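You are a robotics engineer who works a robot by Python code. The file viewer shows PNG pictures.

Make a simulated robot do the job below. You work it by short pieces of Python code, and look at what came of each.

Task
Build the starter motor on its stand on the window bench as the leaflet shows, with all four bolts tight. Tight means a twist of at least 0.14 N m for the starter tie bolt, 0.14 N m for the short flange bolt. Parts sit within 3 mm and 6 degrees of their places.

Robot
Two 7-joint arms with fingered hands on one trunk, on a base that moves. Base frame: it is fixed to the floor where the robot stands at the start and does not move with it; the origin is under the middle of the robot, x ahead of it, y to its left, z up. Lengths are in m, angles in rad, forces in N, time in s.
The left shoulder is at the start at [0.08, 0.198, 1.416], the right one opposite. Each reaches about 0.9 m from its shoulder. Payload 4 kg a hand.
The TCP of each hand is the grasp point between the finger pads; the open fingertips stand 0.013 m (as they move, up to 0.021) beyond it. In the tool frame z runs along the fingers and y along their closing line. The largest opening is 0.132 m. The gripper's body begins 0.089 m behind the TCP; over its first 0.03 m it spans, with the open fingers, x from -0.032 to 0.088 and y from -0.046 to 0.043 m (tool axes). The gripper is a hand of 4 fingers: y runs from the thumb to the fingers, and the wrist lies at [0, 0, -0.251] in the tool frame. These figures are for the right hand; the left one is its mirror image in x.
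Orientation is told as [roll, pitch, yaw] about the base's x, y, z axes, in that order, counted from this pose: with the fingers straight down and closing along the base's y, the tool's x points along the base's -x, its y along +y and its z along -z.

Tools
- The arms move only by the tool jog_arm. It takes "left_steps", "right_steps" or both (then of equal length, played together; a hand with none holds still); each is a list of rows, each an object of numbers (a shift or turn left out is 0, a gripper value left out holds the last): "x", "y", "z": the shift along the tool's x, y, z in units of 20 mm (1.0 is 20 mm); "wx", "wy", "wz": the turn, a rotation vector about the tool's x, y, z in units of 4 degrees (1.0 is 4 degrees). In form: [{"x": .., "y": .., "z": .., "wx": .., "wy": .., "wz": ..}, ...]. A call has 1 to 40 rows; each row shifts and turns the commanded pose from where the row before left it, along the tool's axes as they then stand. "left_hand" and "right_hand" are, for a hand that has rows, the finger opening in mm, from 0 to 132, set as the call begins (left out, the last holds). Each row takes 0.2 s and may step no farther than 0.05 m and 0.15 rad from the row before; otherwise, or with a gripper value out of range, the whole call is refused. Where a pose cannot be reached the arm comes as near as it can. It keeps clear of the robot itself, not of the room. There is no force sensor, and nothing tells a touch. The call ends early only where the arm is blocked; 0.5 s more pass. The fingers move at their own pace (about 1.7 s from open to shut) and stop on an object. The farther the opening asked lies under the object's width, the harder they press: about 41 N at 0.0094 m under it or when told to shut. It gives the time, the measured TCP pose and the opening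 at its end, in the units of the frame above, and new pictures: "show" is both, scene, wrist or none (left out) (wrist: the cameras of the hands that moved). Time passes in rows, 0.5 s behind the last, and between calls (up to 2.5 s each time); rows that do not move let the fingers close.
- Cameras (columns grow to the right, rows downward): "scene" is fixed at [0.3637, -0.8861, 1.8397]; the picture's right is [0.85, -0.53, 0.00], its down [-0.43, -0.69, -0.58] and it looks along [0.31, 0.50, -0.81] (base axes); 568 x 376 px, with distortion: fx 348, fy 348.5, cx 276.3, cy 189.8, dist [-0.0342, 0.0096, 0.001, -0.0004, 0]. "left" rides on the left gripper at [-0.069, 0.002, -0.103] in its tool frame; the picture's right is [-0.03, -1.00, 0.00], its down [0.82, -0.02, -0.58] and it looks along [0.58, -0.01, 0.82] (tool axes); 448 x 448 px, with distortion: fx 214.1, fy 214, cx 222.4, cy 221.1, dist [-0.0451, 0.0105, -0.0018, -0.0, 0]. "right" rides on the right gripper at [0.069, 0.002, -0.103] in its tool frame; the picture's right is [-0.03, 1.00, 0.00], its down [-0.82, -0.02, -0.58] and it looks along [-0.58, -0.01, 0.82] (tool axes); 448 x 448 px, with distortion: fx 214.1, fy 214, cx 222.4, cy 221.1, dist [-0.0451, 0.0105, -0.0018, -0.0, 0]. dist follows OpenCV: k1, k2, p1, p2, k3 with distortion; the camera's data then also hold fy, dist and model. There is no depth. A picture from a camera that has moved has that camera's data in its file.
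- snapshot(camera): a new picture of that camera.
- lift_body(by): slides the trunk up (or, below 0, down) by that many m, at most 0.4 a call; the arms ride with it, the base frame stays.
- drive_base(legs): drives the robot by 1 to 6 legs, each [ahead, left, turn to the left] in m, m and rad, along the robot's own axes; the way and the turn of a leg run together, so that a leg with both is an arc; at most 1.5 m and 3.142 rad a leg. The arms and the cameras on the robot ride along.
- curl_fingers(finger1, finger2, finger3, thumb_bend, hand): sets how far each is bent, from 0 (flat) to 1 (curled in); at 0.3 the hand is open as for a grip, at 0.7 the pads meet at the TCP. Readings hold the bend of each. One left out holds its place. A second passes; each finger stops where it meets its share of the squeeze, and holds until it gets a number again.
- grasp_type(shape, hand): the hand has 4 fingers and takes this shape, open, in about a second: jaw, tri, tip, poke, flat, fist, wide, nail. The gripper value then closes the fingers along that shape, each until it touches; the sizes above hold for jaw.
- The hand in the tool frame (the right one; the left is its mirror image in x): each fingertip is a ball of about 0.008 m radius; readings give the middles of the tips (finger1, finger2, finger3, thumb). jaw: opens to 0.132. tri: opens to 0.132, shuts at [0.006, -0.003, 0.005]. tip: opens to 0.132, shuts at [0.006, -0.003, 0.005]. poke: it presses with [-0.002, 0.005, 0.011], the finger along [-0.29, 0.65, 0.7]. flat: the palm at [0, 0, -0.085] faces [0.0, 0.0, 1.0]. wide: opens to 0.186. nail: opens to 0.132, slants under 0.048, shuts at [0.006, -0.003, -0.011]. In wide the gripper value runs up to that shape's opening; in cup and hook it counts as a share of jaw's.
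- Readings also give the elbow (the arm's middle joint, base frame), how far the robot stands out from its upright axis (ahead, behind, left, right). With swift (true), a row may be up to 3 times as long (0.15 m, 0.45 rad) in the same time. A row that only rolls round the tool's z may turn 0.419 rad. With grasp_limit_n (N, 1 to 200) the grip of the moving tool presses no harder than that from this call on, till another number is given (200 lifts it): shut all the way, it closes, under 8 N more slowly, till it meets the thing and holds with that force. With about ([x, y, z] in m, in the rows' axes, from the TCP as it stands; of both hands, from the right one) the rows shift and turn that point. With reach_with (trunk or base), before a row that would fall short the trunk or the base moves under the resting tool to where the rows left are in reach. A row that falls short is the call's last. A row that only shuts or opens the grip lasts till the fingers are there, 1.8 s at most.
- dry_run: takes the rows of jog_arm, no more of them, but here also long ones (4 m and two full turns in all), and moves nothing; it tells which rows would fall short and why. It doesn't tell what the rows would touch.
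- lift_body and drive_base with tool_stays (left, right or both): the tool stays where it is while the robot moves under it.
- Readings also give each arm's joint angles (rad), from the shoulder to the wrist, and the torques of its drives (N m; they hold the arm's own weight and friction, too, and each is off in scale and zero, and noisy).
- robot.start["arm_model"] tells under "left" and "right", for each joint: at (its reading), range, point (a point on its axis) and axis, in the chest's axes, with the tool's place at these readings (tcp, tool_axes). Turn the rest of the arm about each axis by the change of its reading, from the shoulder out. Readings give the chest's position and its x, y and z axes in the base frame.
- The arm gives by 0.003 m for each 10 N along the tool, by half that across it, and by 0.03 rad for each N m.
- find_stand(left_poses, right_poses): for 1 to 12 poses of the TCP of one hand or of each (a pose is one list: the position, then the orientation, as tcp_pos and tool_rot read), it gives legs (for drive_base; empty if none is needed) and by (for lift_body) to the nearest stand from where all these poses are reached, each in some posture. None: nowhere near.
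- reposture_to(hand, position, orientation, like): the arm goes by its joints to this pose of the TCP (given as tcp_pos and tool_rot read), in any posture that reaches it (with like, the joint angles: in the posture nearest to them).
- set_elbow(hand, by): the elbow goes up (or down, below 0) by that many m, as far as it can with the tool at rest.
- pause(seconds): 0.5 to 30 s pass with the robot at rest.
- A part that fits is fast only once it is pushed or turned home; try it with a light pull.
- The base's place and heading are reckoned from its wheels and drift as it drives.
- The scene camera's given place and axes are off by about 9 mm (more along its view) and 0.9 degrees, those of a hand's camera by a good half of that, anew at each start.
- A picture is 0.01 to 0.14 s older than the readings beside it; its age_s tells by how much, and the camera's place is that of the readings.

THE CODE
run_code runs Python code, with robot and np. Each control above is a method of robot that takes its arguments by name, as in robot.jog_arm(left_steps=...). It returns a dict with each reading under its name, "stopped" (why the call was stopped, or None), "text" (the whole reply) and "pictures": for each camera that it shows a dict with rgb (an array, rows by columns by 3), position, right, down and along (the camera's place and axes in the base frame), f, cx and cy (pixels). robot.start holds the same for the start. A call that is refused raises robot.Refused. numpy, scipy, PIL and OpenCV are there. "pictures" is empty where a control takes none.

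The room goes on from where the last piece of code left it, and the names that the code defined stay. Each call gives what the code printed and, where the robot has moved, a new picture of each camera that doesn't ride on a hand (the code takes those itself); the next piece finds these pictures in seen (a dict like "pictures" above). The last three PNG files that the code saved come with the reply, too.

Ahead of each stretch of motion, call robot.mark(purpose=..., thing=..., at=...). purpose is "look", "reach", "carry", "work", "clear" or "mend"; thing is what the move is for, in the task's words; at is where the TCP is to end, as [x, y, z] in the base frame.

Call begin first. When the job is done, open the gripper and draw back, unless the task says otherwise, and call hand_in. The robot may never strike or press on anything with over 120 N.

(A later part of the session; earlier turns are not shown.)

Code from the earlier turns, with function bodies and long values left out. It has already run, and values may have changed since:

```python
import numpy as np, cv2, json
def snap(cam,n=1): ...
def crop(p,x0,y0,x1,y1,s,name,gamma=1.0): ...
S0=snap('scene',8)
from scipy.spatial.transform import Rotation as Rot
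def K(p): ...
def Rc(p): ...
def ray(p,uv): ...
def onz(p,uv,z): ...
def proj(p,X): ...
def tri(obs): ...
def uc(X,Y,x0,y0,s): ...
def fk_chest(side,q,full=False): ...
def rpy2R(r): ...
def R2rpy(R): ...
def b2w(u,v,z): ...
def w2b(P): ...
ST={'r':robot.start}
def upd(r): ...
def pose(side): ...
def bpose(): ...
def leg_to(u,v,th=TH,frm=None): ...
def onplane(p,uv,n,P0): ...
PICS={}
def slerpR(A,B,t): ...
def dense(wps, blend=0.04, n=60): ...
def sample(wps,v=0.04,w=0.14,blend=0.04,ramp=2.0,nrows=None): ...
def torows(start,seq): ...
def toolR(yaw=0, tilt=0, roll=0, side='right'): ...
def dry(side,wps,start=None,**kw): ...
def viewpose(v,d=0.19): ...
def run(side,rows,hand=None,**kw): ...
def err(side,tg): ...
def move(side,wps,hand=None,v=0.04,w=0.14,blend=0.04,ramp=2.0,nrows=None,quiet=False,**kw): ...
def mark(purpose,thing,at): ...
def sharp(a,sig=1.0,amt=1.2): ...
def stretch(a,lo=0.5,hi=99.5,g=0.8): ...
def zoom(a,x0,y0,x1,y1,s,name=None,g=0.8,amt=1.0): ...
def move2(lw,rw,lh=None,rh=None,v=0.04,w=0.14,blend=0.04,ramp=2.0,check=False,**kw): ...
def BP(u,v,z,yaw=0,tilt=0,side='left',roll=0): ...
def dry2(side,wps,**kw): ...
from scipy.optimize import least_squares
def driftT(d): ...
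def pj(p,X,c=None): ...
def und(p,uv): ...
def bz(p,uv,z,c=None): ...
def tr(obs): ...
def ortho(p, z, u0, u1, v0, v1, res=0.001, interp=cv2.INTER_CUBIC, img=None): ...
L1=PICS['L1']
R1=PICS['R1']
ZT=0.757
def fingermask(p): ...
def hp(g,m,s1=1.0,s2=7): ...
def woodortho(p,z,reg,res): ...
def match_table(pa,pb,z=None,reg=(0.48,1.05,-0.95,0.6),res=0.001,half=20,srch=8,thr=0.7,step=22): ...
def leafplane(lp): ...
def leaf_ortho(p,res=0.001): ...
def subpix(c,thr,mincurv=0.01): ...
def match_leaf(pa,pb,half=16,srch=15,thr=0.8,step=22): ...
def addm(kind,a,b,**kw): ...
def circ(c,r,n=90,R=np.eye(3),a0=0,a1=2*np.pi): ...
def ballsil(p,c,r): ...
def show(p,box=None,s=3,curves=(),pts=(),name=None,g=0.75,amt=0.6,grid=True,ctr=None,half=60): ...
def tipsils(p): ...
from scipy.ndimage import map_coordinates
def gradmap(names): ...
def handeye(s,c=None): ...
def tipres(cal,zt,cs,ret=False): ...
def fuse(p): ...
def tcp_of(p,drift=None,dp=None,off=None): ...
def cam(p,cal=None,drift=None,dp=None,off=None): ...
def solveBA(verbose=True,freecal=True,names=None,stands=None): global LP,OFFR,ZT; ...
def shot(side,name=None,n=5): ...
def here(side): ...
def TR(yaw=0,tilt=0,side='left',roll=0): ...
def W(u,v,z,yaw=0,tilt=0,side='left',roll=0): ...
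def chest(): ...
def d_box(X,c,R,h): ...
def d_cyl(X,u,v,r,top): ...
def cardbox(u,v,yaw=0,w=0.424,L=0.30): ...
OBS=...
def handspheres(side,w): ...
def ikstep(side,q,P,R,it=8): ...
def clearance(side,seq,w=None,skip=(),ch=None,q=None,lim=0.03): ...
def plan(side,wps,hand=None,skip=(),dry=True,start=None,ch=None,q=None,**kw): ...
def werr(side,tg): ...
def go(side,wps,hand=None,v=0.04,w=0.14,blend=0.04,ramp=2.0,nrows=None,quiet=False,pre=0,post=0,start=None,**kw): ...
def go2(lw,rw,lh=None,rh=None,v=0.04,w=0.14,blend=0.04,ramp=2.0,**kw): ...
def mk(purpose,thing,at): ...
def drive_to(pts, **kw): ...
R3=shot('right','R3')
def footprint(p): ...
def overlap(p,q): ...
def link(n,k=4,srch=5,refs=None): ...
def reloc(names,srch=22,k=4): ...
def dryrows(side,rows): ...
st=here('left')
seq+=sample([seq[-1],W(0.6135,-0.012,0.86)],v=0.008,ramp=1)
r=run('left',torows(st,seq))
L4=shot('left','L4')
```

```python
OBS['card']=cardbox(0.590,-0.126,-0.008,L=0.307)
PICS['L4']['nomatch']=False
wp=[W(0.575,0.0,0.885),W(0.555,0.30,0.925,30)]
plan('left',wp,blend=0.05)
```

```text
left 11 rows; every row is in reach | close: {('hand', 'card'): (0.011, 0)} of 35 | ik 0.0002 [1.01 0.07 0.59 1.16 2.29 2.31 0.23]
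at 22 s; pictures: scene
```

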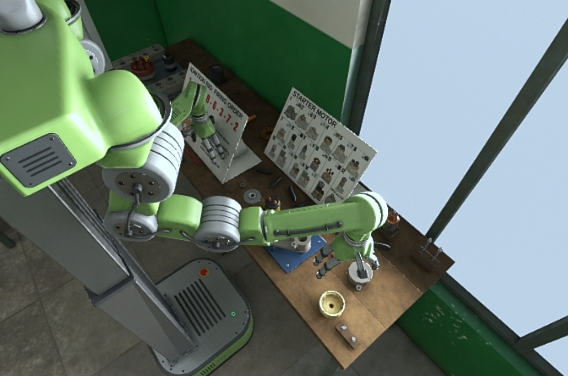

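```python
wp=[W(0.58,0.0,0.88),W(0.565,0.31,0.915,35)]
mk('reach','drive pinion',wp[-1][0])
go('left',wp,blend=0.05)
L5=shot('left','L5'); show(L5,name='a.png')
r=upd(robot.grasp_type(shape='tip',hand='left')); print(r['left_fingertips'],r['left_bend'],r['left_grip_width'])
L6=shot('left','L6'); show(L6,name='b.png');
```

```text
left 11 rows; at [0.5665 0.309  0.9151] err mm [ 1.5 -1.   0.1] deg [ 0.01 -0.4  -0.27] grip 0.1315 q [1.009, 0.143, 0.515, 1.14, 2.342, 2.248, 0.363] t 25.3
a.png L5 box (0, 0, 448, 448) s 3
[[-0.0175, 0.0736, 0.0051], [0.0172, 0.0739, 0.0049], [0.0175, -0.0746, 0.0045], [-0.0183, -0.0737, 0.0055]] [0.3, 0.3, 0.3, 0.3] 0.1315
b.png L6 box (0, 0, 448, 448) s 3
at 26 s; pictures: scene, a.png, b.png
```

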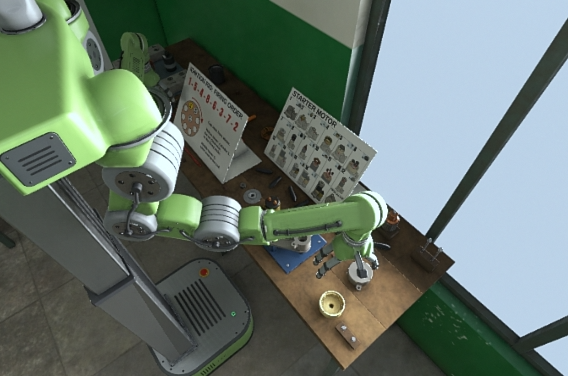

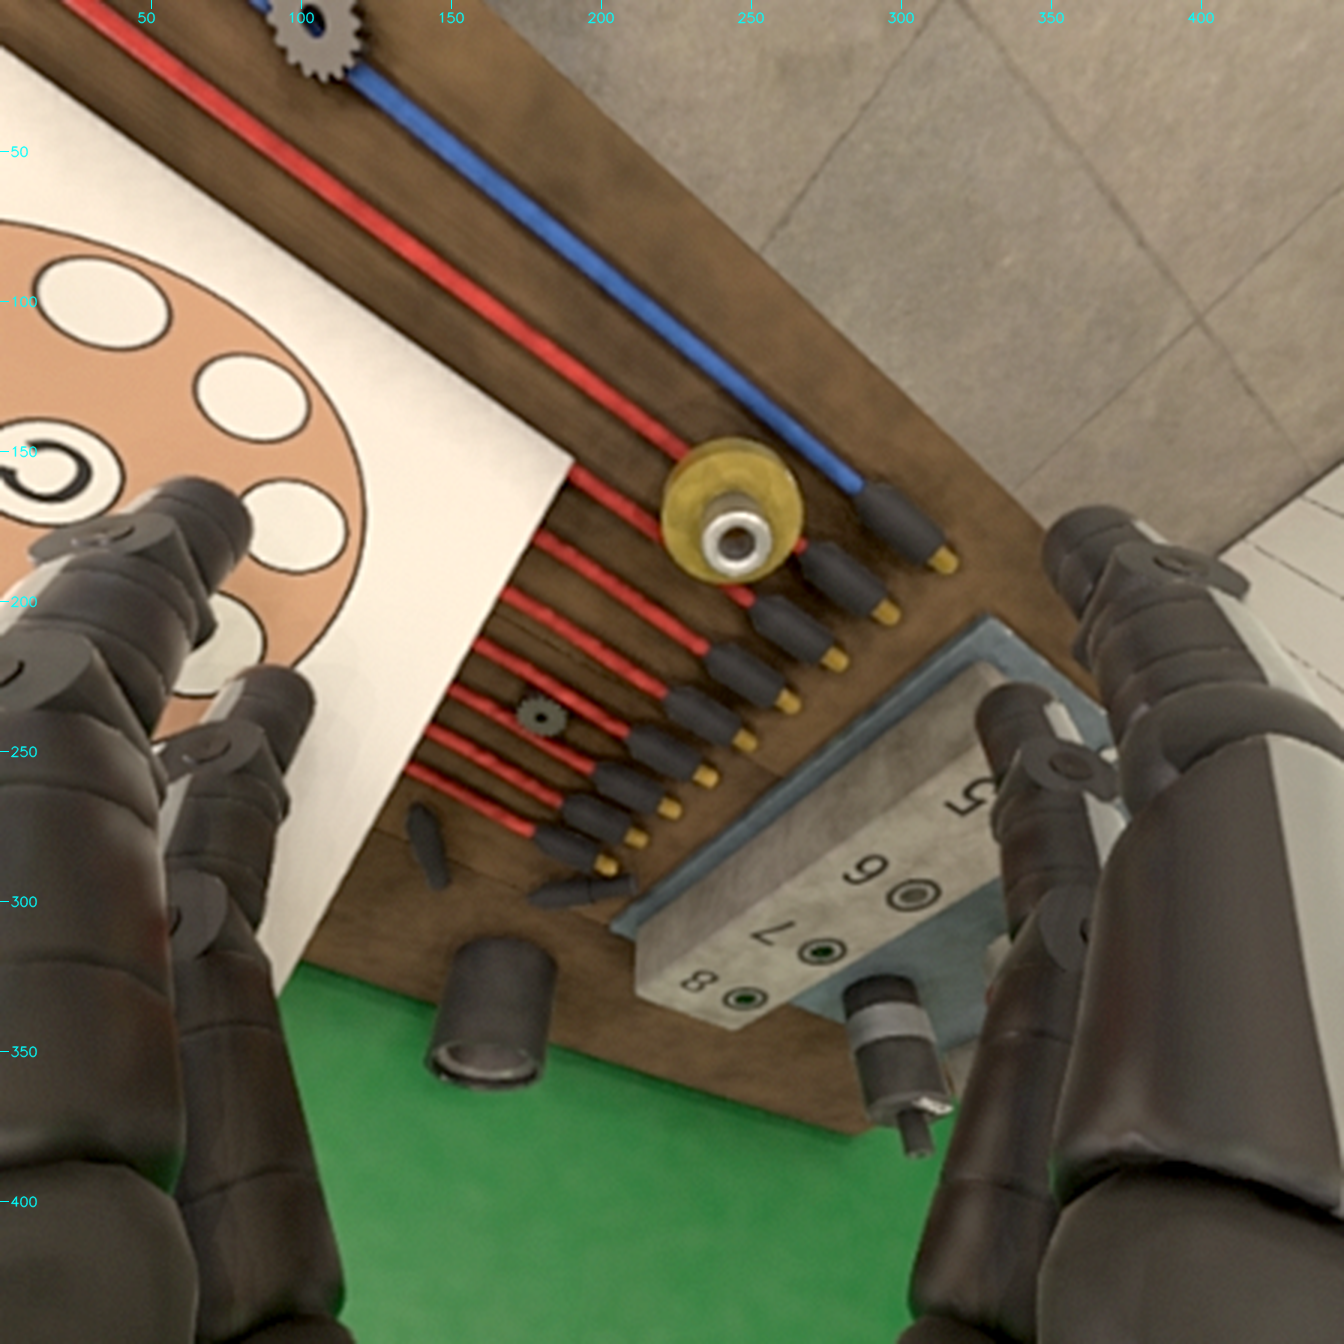

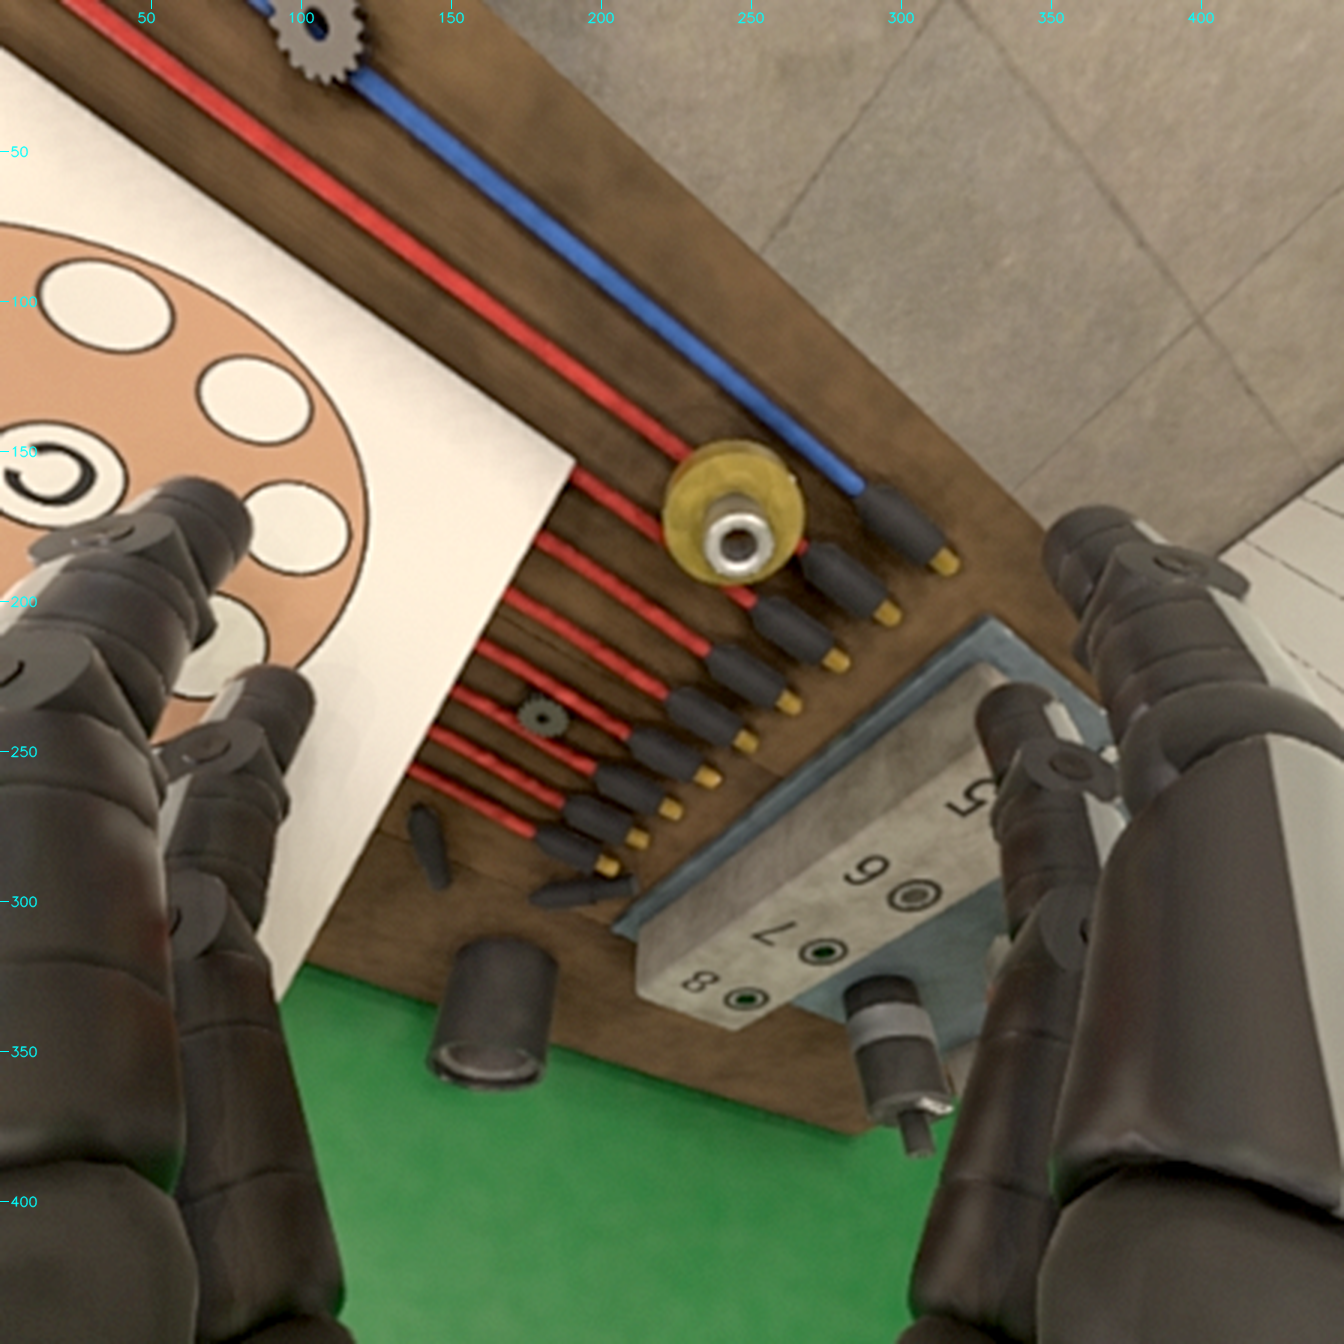

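```python
L6=shot('left','L6')
print(link('L6')); solveBA(1,False,['L6'],[])
X,e=tr([(L6,uc(739,545,0,0,3)),(S0,uc(472,662,100,30,8))]); print(X,e)
def edgepts(p,C,srch=2.5,pol=None,sig=0.6):
    # C: ordered 3D points of a curve; returns edge pixels along the normals
    key=('_g',sig)
    if key not in p: p[key]=cv2.GaussianBlur(p['rgb'].astype(np.float32),(0,0),sig)
    a=p[key]; uv=pj(p,C); t=np.gradient(uv,axis=0); t/=np.linalg.norm(t,axis=1,keepdims=True)+1e-9; n=np.c_[t[:,1],-t[:,0]]
    s=np.arange(-srch-1,srch+1.01,0.1); Q=uv[:,None]+n[:,None]*s[None,:,None]
    V=np.stack([map_coordinates(a[...,c],[Q[...,1],Q[...,0]],order=3,mode='nearest') for c in range(3)],-1)
    G=(V[:,10:]-V[:,:-10]); g=np.linalg.norm(G,axis=2) if pol is None else pol*G.sum(2)/1.73; sc=(s[10:]+s[:-10])/2
    loc=np.zeros_like(g,bool); loc[:,1:-1]=(g[:,1:-1]>=g[:,2:])&(g[:,1:-1]>=g[:,:-2])
    sco=np.where(loc,g*np.exp(-0.5*(sc/(srch*0.9))**2),0); k=sco.argmax(1); st=g[np.arange(len(g)),k]*(sco.max(1)>0)
    H,W_=a.shape[:2]; st=st*((uv[:,0]>2)&(uv[:,0]<W_-3)&(uv[:,1]>2)&(uv[:,1]<H-3))
    return uv+n*sc[k][:,None],n,st
def fit(model,x0,pics,prior=None,srch=(4,2.5,1.5),minst=2.5,quiet=False):
    # model(x,p) -> list of 3D curves (or (curve,keep mask))
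    x=np.array(x0,float); x0=x.copy(); prior=np.full(len(x),0.02) if prior is None else np.array(prior,float)
    un=lambda c:(c if isinstance(c,tuple) else (c,None))
    for s in srch:
        E=[]
        for p in pics:
            Ep=[]
            for c in model(x,p):
                c,m=un(c); e,n,st=edgepts(p,c,s); w=(st>minst)*np.minimum(1,st/12)**0.5
                Ep.append((e,n,w*(1 if m is None else m)))
            E.append(Ep)
        cs=[cam(p) for p in pics]
        def res(x):
            R=[]
            for p,Ep,cc in zip(pics,E,cs):
                for c,(e,n,w) in zip(model(x,p),Ep):
                    d=((pj(p,un(c)[0],cc)-e)*n).sum(1)/0.4; R.append(w*d/(1+(d/1.5)**2)**0.35*0.6)
            return np.concatenate(R+[(x-x0)/prior])
        so=least_squares(res,x,x_scale=0.001); x=so.x
    sd=np.sqrt(np.diag(np.linalg.pinv(so.jac.T@so.jac))); r=so.fun[:-len(x)]; r=r[r!=0]
    if not quiet: print('fit',(x*1000).round(1),'+-',(sd*1000).round(2),'rms px',round(float(r.std()*0.4/0.6),2),'n',len(r))
    return x
def crv(model,x,p):
    out=[]
    for c in model(x,p):
        if isinstance(c,tuple):
            m=np.array(c[1])>0; idx=np.flatnonzero(m)
            out+=[c[0][k] for k in np.split(idx,np.flatnonzero(np.diff(idx)>1)+1) if len(k)>1]
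        else: out.append(c)
    return out
def arc(p,c,r,a0=-180,a1=180,n=None):
    # angles in degrees from the side facing the camera
    o=cam(p)[0] if '_o' not in p else p['_o']; b=np.arctan2(o[1]-c[1],o[0]-c[0]); n=n or max(8,int(abs(a1-a0)/6))
    return circ(c,r,n,a0=b+np.radians(a0),a1=b+np.radians(a1))
def sides(p,c,r,z0,z1,n=10):
    o=cam(p)[0]; d=np.hypot(o[0]-c[0],o[1]-c[1]); b=np.arctan2(o[1]-c[1],o[0]-c[0]); a=np.arccos(min(r/d,1))
    return [np.linspace([c[0]+r*np.cos(b+s*a),c[1]+r*np.sin(b+s*a),z0],[c[0]+r*np.cos(b+s*a),c[1]+r*np.sin(b+s*a),z1],n) for s in (-1,1)]
def m_pin(x,p):
    u,v,zt,r1,r2,zc,rc,zb=x
    return [arc(p,(u,v,zt),r1),arc(p,(u,v,zt),r2),arc(p,(u,v,zc),rc,80,280),arc(p,(u,v,zb),rc,-60,60)]
x=fit(m_pin,[X[0],X[1],X[2],0.0095,0.005,X[2]-0.02,0.0225,X[2]-0.035],[L6],prior=[.02,.02,.0005,.02,.02,.02,.02,.02])
show(L6,ctr=X,half=45,s=12,curves=crv(m_pin,x,L6),name='a.png'); show(S0,ctr=X,half=20,s=20,curves=crv(m_pin,x,S0),name='b.png');
print('planet3',bz(L6,uc(542,718,0,0,3),ZT+.01),'yoke',bz(L6,uc(505,965,0,0,3),ZT))
```

```text
[('S0', 0, None), ('L3', 0, None), ('L2', 0, None), ('R3', 0, None)]
L6 [0. 0. 0. 0. 0. 0.]
[0.5716 0.3455 0.8184] [[np.float64(-0.4), np.float64(0.6)], [np.float64(-0.1), np.float64(0.1)]]
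fit [571.  345.2 818.4  10.6   6.1 801.1  23.8 785.6] +- [0.17 0.21 0.5  0.11 0.09 0.96 0.28 1.44] rms px 0.23 n 173
a.png L6 box (200, 136, 290, 226) s 12
b.png S0 box (138, 92, 178, 132) s 20
planet3 [0.7115 0.3458 0.7701] yoke [0.9412 0.4448 0.7601]
at 26 s; pictures: a.png, b.png
```

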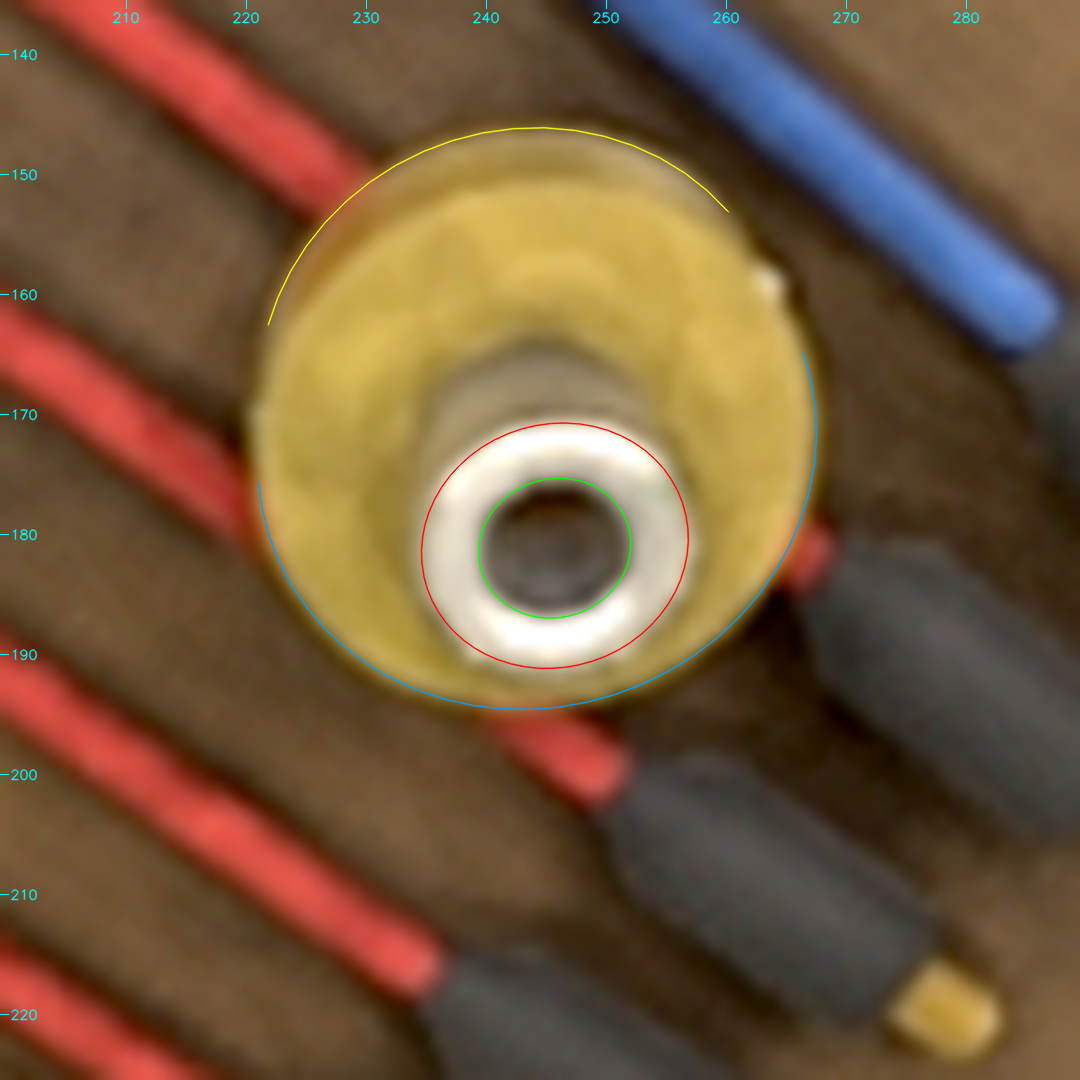

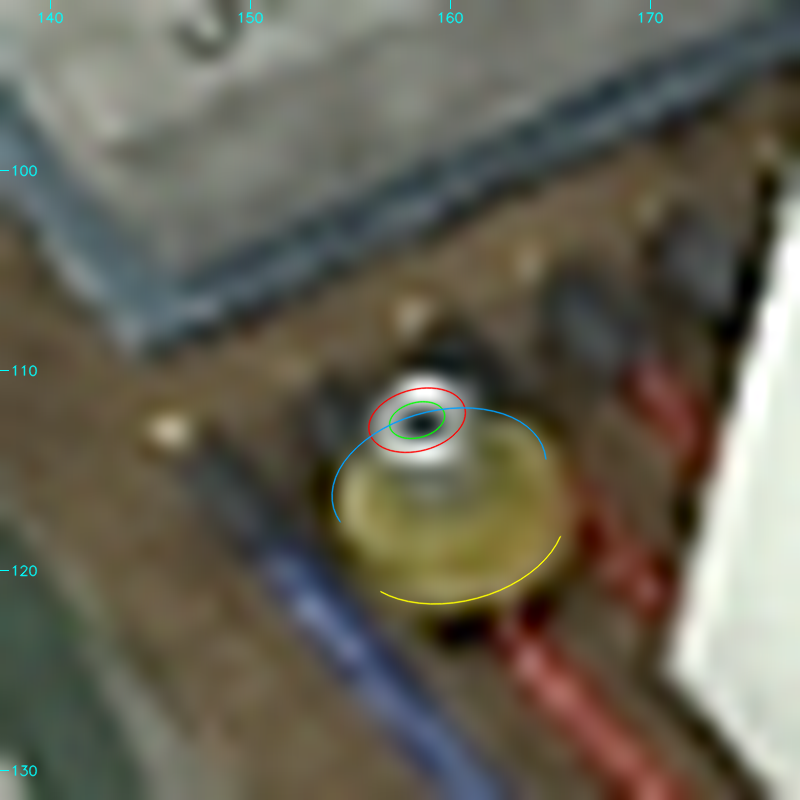

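```python
for n,a,b,c in [('earFar',(651,103),(1553,378),(797,882)),('earNear',(611,274),(1596,218),(961,830)),('solNear',(710,263),(1470,242),(901,761)),('solFar',(758,131),(1453,364),(763,819))]:
    print(n,tr([(L1,uc(*a,0,0,2)),(R1,uc(b[0]-896,b[1],0,0,2)),(R3,uc(*c,0,0,3))]))
c=(0.645,-0.5,0.86)
show(L1,ctr=c,half=75,s=9,name='a.png');show(R1,ctr=c,half=75,s=9,name='b.png');show(R3,ctr=c,half=65,s=9,name='c.png');
```

```text
earFar (array([ 0.6907, -0.4764,  0.8587]), [[np.float64(-0.3), np.float64(-0.6)], [np.float64(-1.2), np.float64(-1.1)], [np.float64(0.0), np.float64(1.1)]])
earNear (array([ 0.5948, -0.4749,  0.8612]), [[np.float64(-0.0), np.float64(-0.5)], [np.float64(-0.5), np.float64(0.2)], [np.float64(0.6), np.float64(0.1)]])
solNear (array([ 0.6049, -0.5425,  0.8617]), [[np.float64(0.2), np.float64(-0.6)], [np.float64(-0.2), np.float64(0.2)], [np.float64(0.7), np.float64(-0.1)]])
solFar (array([ 0.6792, -0.5439,  0.8627]), [[np.float64(-0.0), np.float64(0.4)], [np.float64(0.4), np.float64(1.0)], [np.float64(0.3), np.float64(-0.7)]])
a.png L1 box (258, 21, 408, 171) s 9
b.png R1 box (241, 79, 391, 229) s 9
c.png R3 box (220, 213, 350, 343) s 9
at 26 s; pictures: a.png, b.png, c.png
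```

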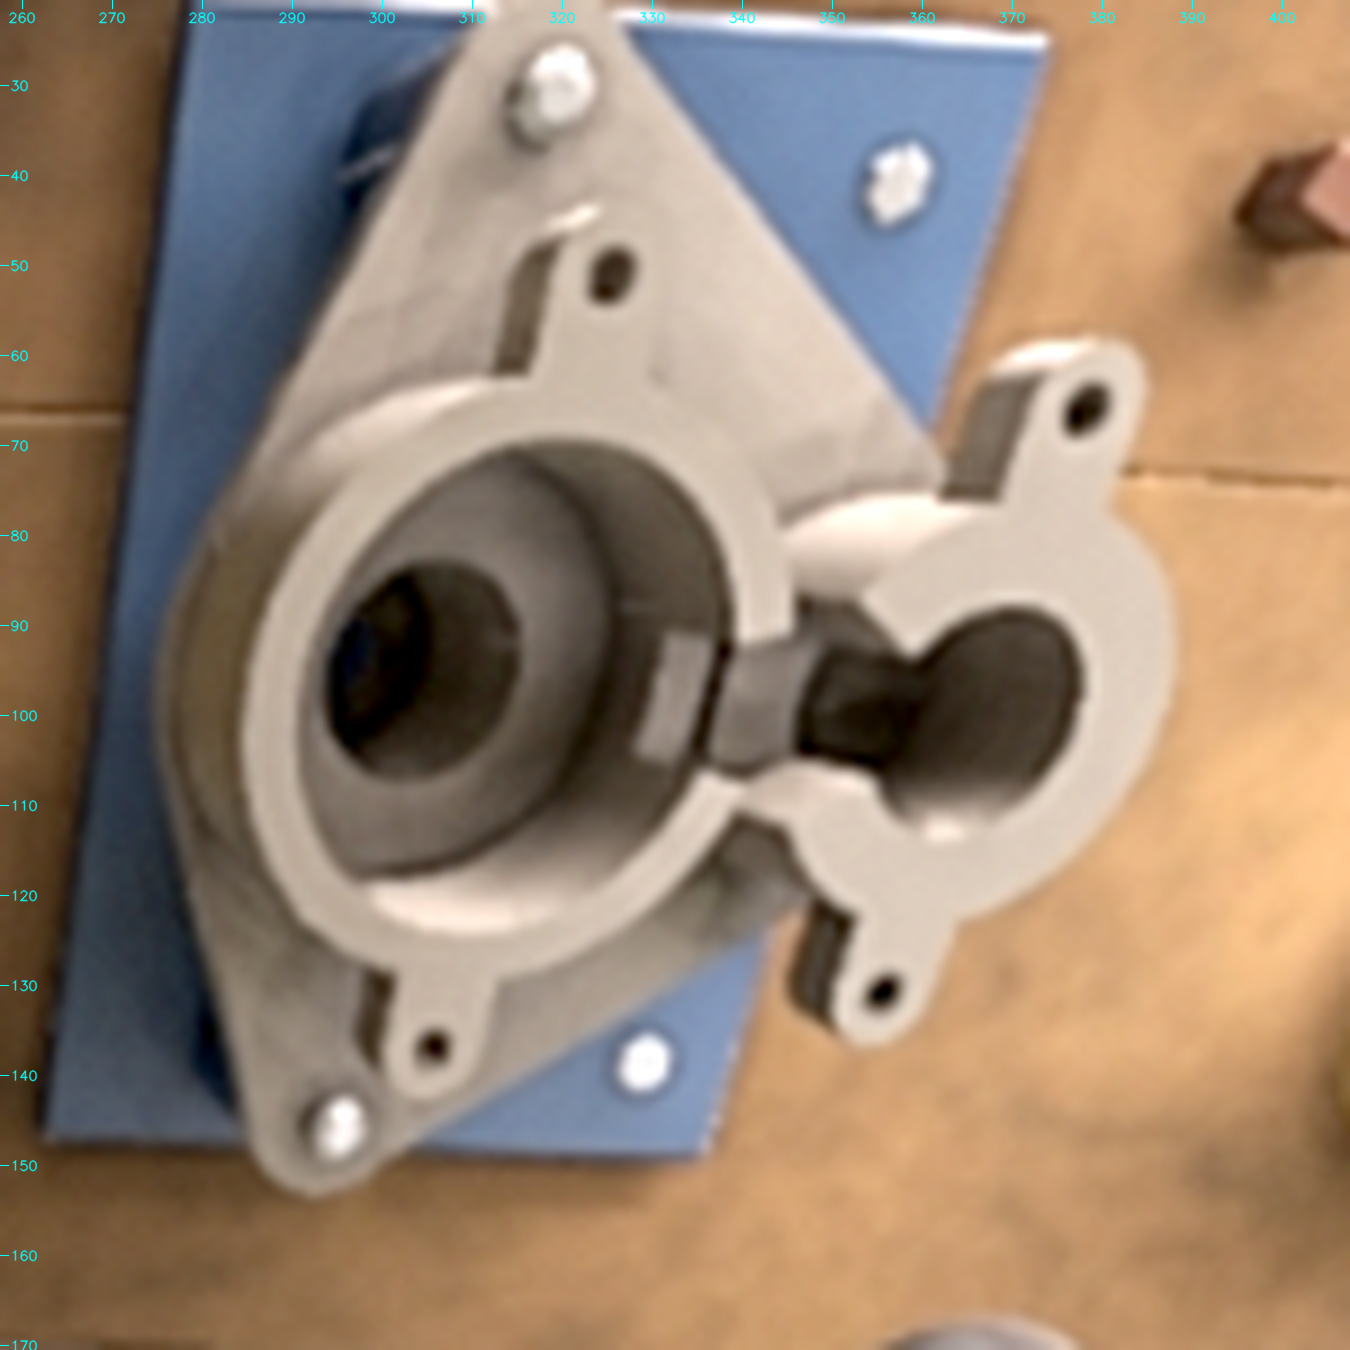

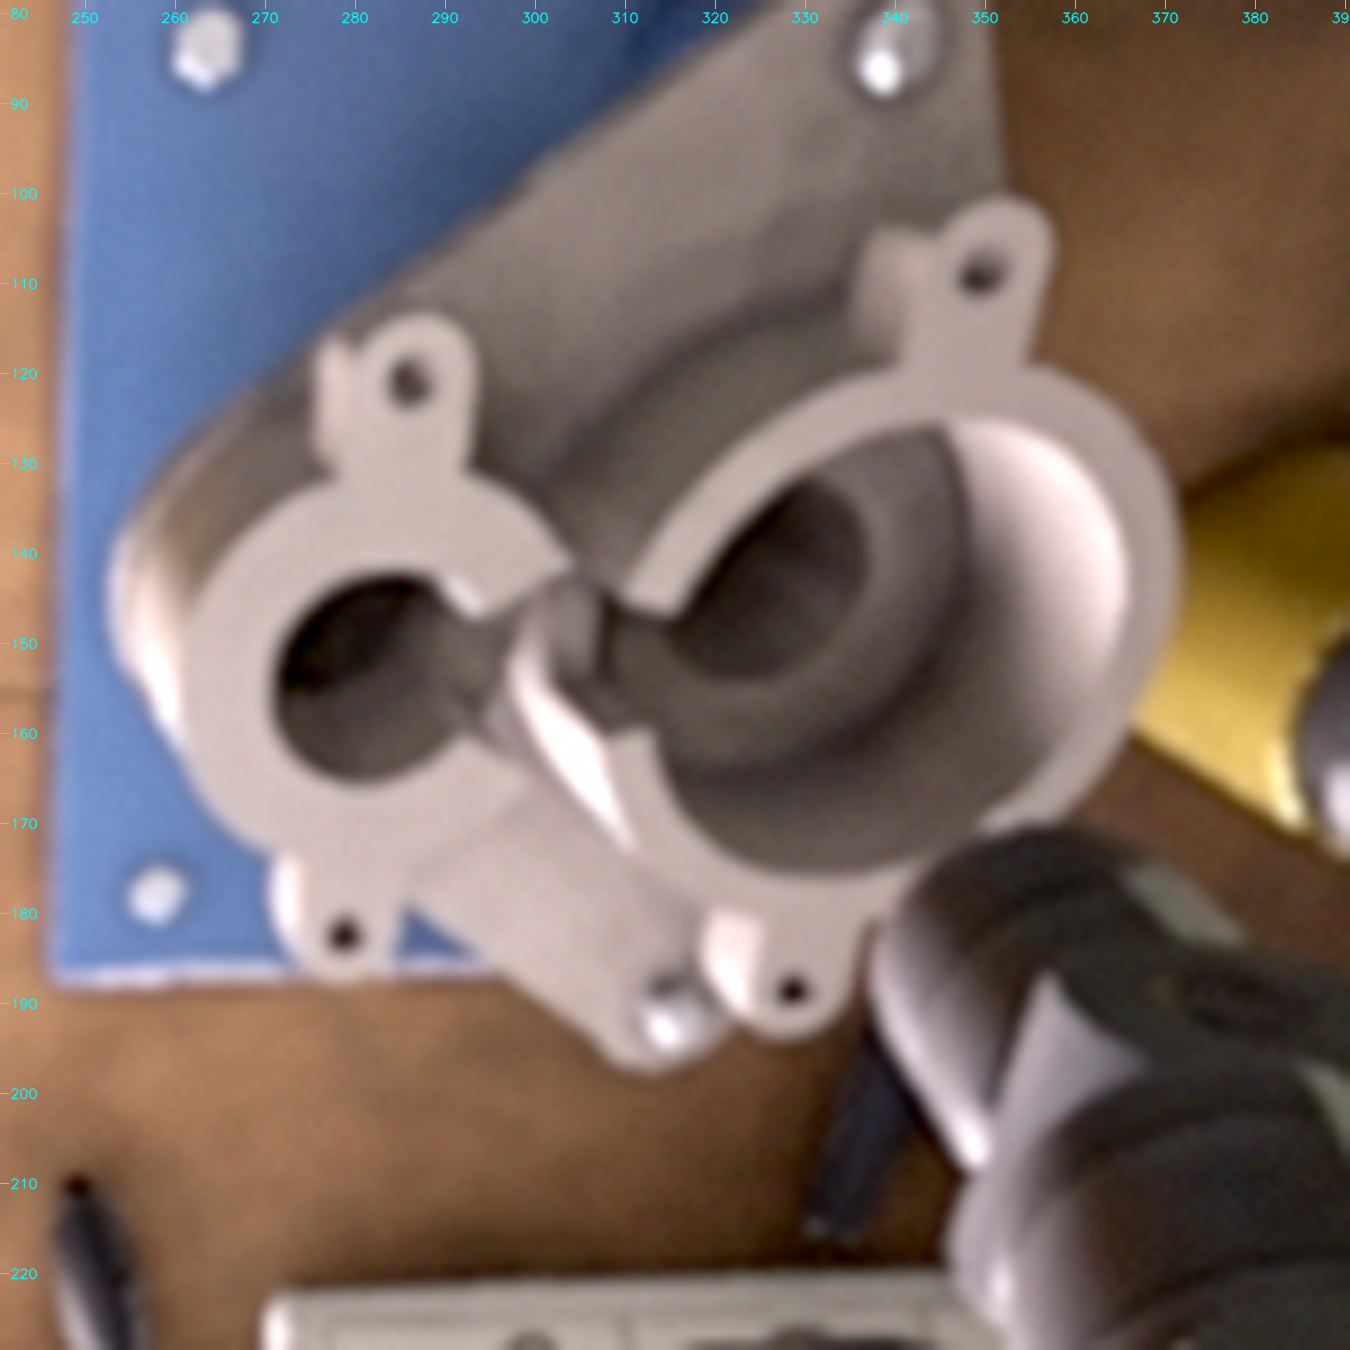

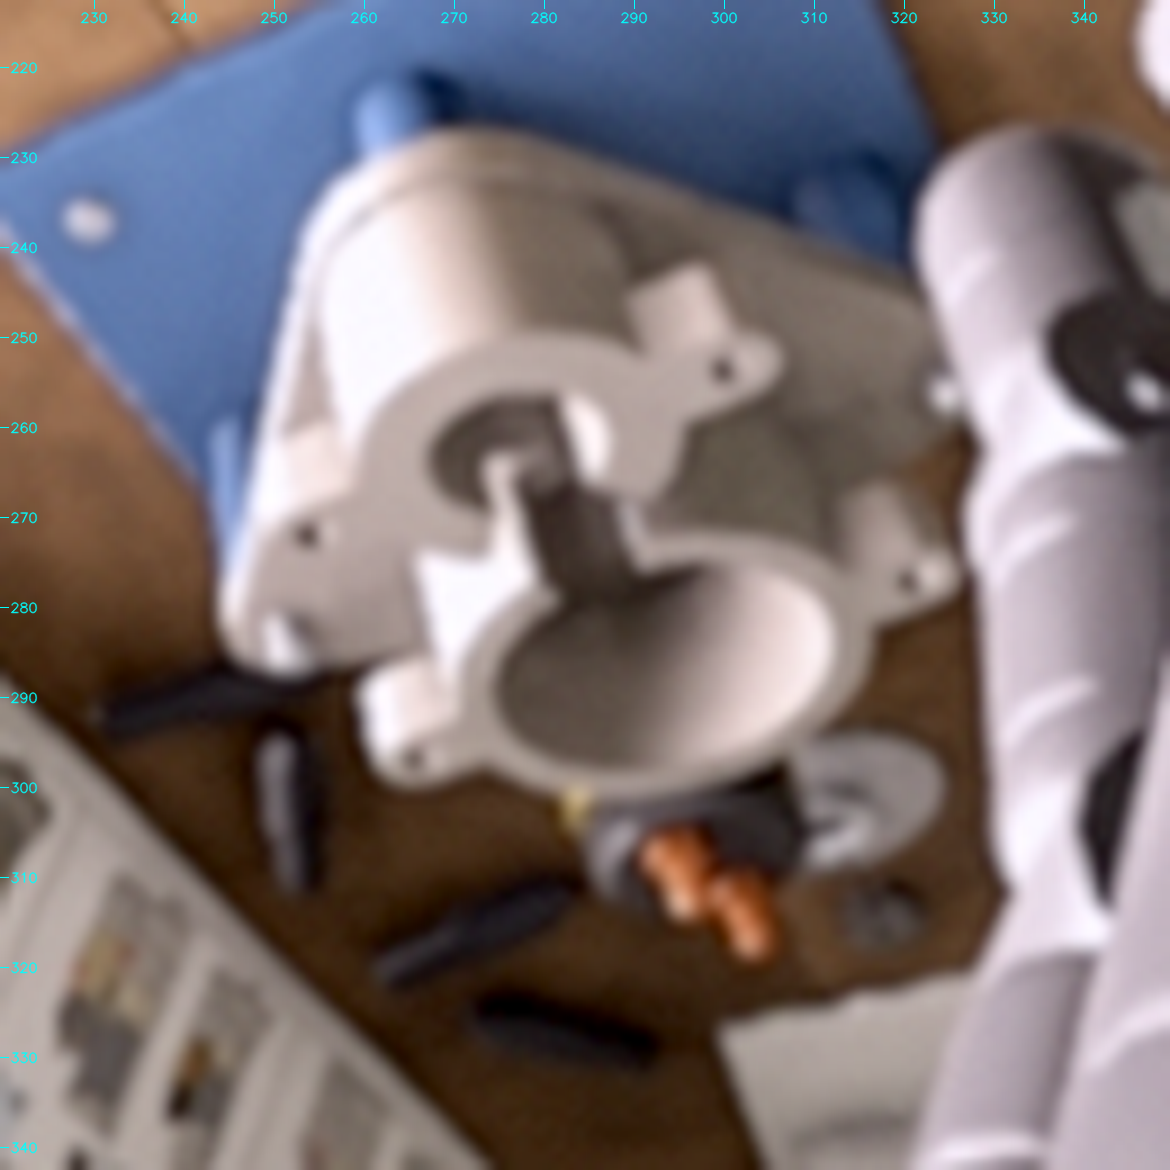

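```python
def wa(c,r,a0,a1,n=None): return circ(c,r,n or max(8,int(abs(a1-a0)/6)),a0=np.radians(a0),a1=np.radians(a1))
def m_hous(x,p):
    u,v,z,yaw,ri,ro,d,rs,rso,e1,e2,rh=x; Z=Rot.from_euler('z',yaw).as_matrix(); c=np.array([u,v,z]); T=lambda C:C@Z.T+c
    out=[T(wa((0,0,0),ri,-65,245)),T(wa((0,0,0),ro,25,155)),T(wa((0,-d,0),rs,135,405)),T(wa((0,-d,0),rso,205,335))]
    for q in ((e1,0),(-e1,0),(e2,-d),(-e2,-d)): out.append(T(wa((q[0],q[1],0),rh,0,360,16)))
    return out
xh=fit(m_hous,[0.6428,-0.4755,0.861,-0.017,0.031,0.039,0.0675,0.014,0.027,0.048,0.037,0.003],[L1,R1,R3],prior=[.01,.01,.01,.05]+[.01]*8,srch=(3,2,1.5))
def m_floor(x,p):
    zf,rp=x; c=(xh[0],xh[1],zf)
    return [arc(p,c,xh[4],110,250),arc(p,c,rp,70,290)]
xf=fit(m_floor,[0.82,0.0155],[L1,R1],srch=(5,3,2))
show(L1,ctr=c,half=75,s=9,name='a.png',curves=crv(m_hous,xh,L1)+crv(m_floor,xf,L1));show(R1,ctr=c,half=75,s=9,name='b.png',curves=crv(m_hous,xh,R1)+crv(m_floor,xf,R1));
```

```text
fit [ 642.  -475.2  862.7   -2.2   30.7   38.1   68.1   14.5   27.    47.8   36.9    2.7] +- [0.08 0.1  0.1  1.47 0.08 0.16 0.15 0.09 0.16 0.16 0.14 0.08] rms px 0.3 n 583
fit [822.3  15.5] +- [0.46 0.15] rms px 0.35 n 118
a.png L1 box (258, 21, 408, 171) s 9
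b.png R1 box (241, 79, 391, 229) s 9
at 26 s; pictures: a.png, b.png
```

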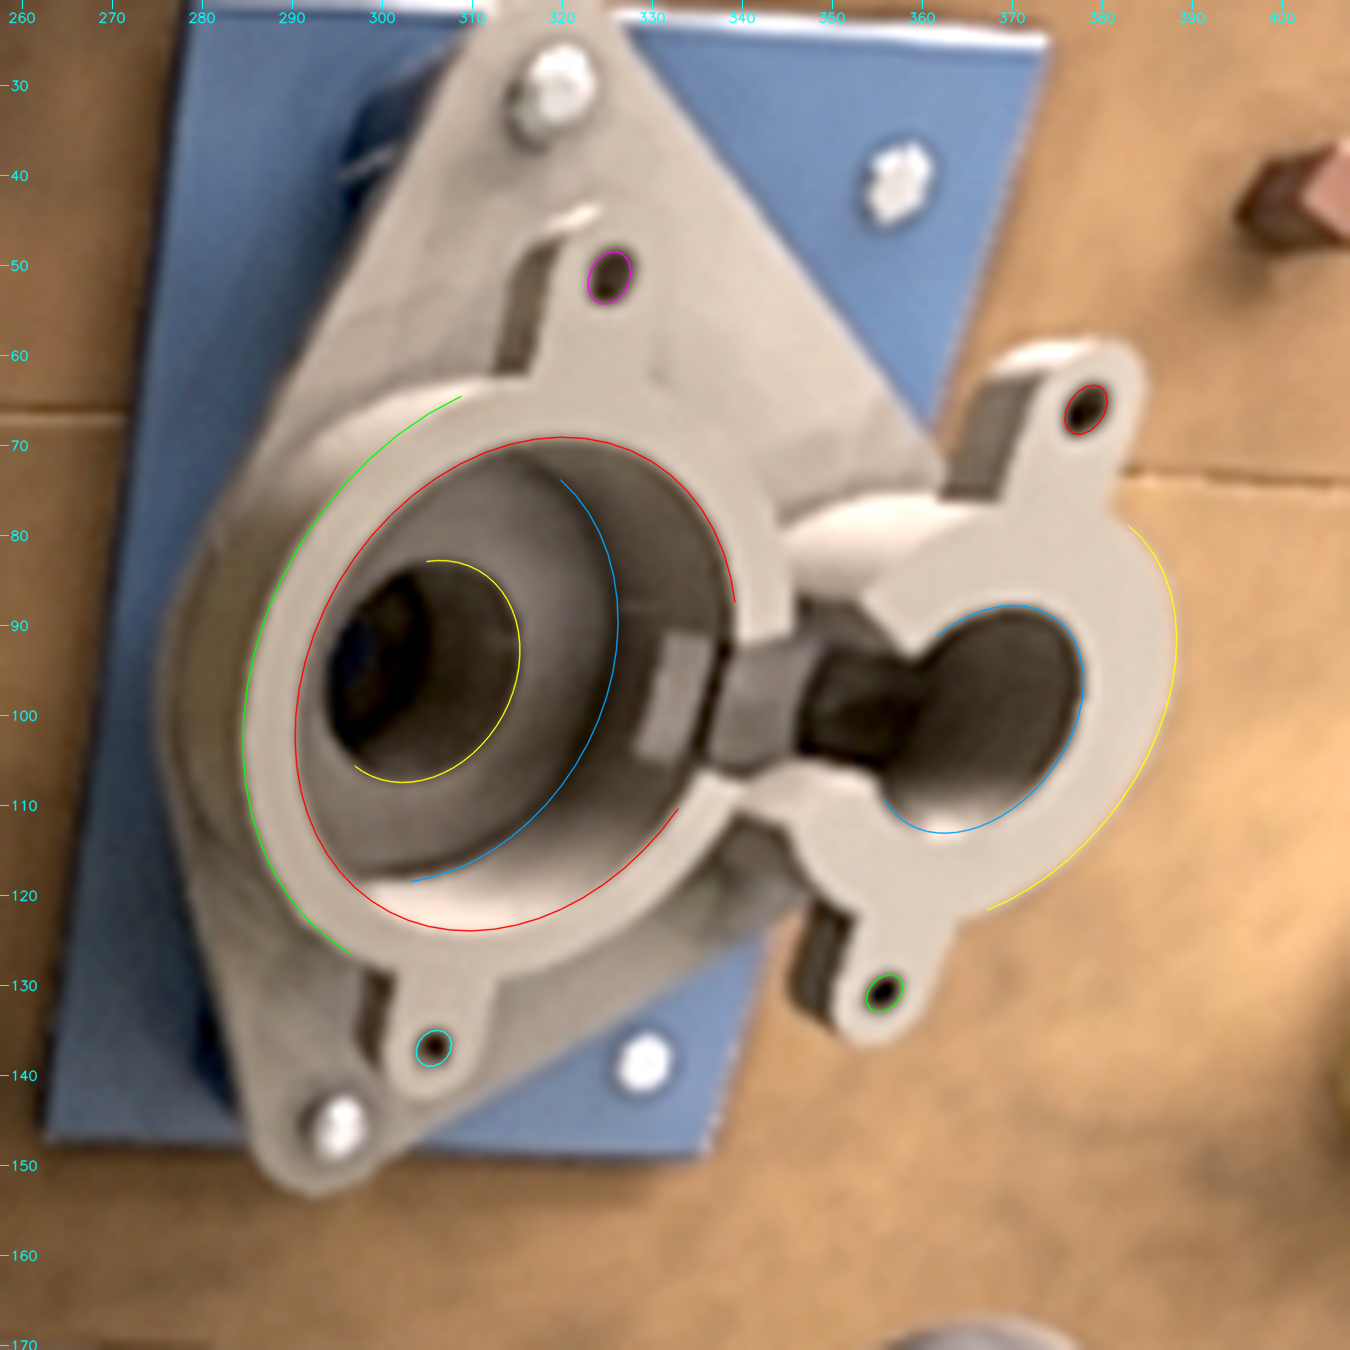

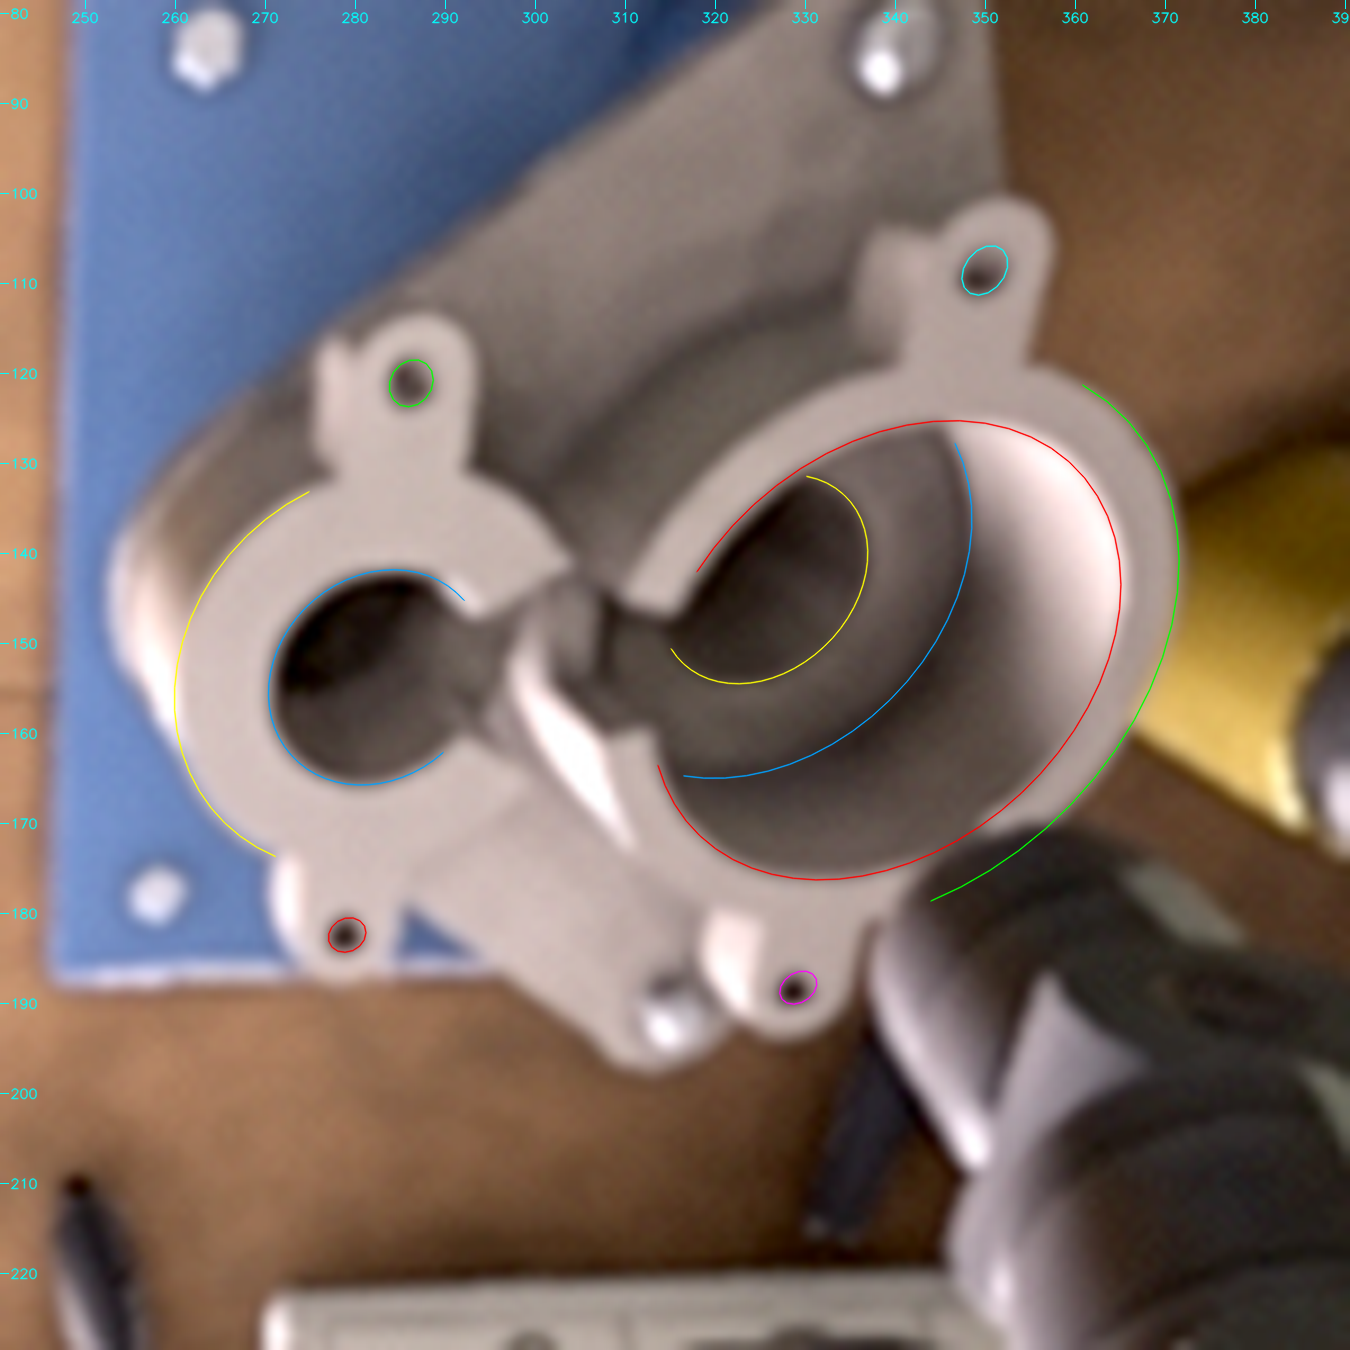

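```python
AX=np.array([0.642,-0.4752]); ZR=0.8627
def WP(pt,off,yaw=0,tilt=0,side='left',roll=0):
    R=TR(yaw,tilt,side,roll); return (np.array(pt,float)-R@np.array(off),R)
PL=np.array([-0.018,0,0.005]); PR=np.array([0.018,0,0.005])
wp=[WP([0.571,0.3452,0.845],PL,55)]
OBS.pop('pinion',None)
plan('left',wp); plan('left',wp+[WP([0.571,0.3452,0.812],PL,55)])
mk('reach','drive pinion',wp[-1][0])
r=go('left',wp,hand=42,nrows=7); print(r['left_fingertips'],r['left_bend'])
```

```text
left 5 rows; every row is in reach | close: {('hand', 'card'): (0.001, 8)} of 9 | ik 0.0003 [1.03 0.48 0.19 0.86 2.56 1.84 0.92]
left 6 rows; every row is in reach | close: {('hand', 'card'): (-0.004, 11)} of 12 | ik 0.0003 [1.03 0.55 0.09 0.76 2.63 1.68 0.99]
left 7 rows; at [0.5811 0.3599 0.8505] err mm [-0.2  0.   0.5] deg [-0.19  0.35  0.07] grip 0.0413 q [1.033, 0.485, 0.188, 0.85, 2.553, 1.852, 0.911] t 28.1
[[-0.018, 0.0214, 0.0034], [0.0187, 0.0202, 0.0021], [0.0174, -0.0204, 0.0028], [-0.0181, -0.0305, 0.0045]] [0.63, 0.62, 0.62, 0.55]
at 28 s; pictures: scene
```

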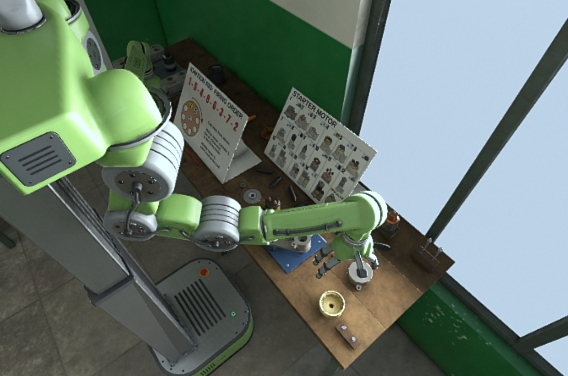

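```python
L7=shot('left','L7'); show(L7,name='a.png',curves=tipsils(L7)+crv(m_pin,x,L7));
```

```text
a.png L7 box (0, 0, 448, 448) s 3
at 28 s; pictures: a.png
```

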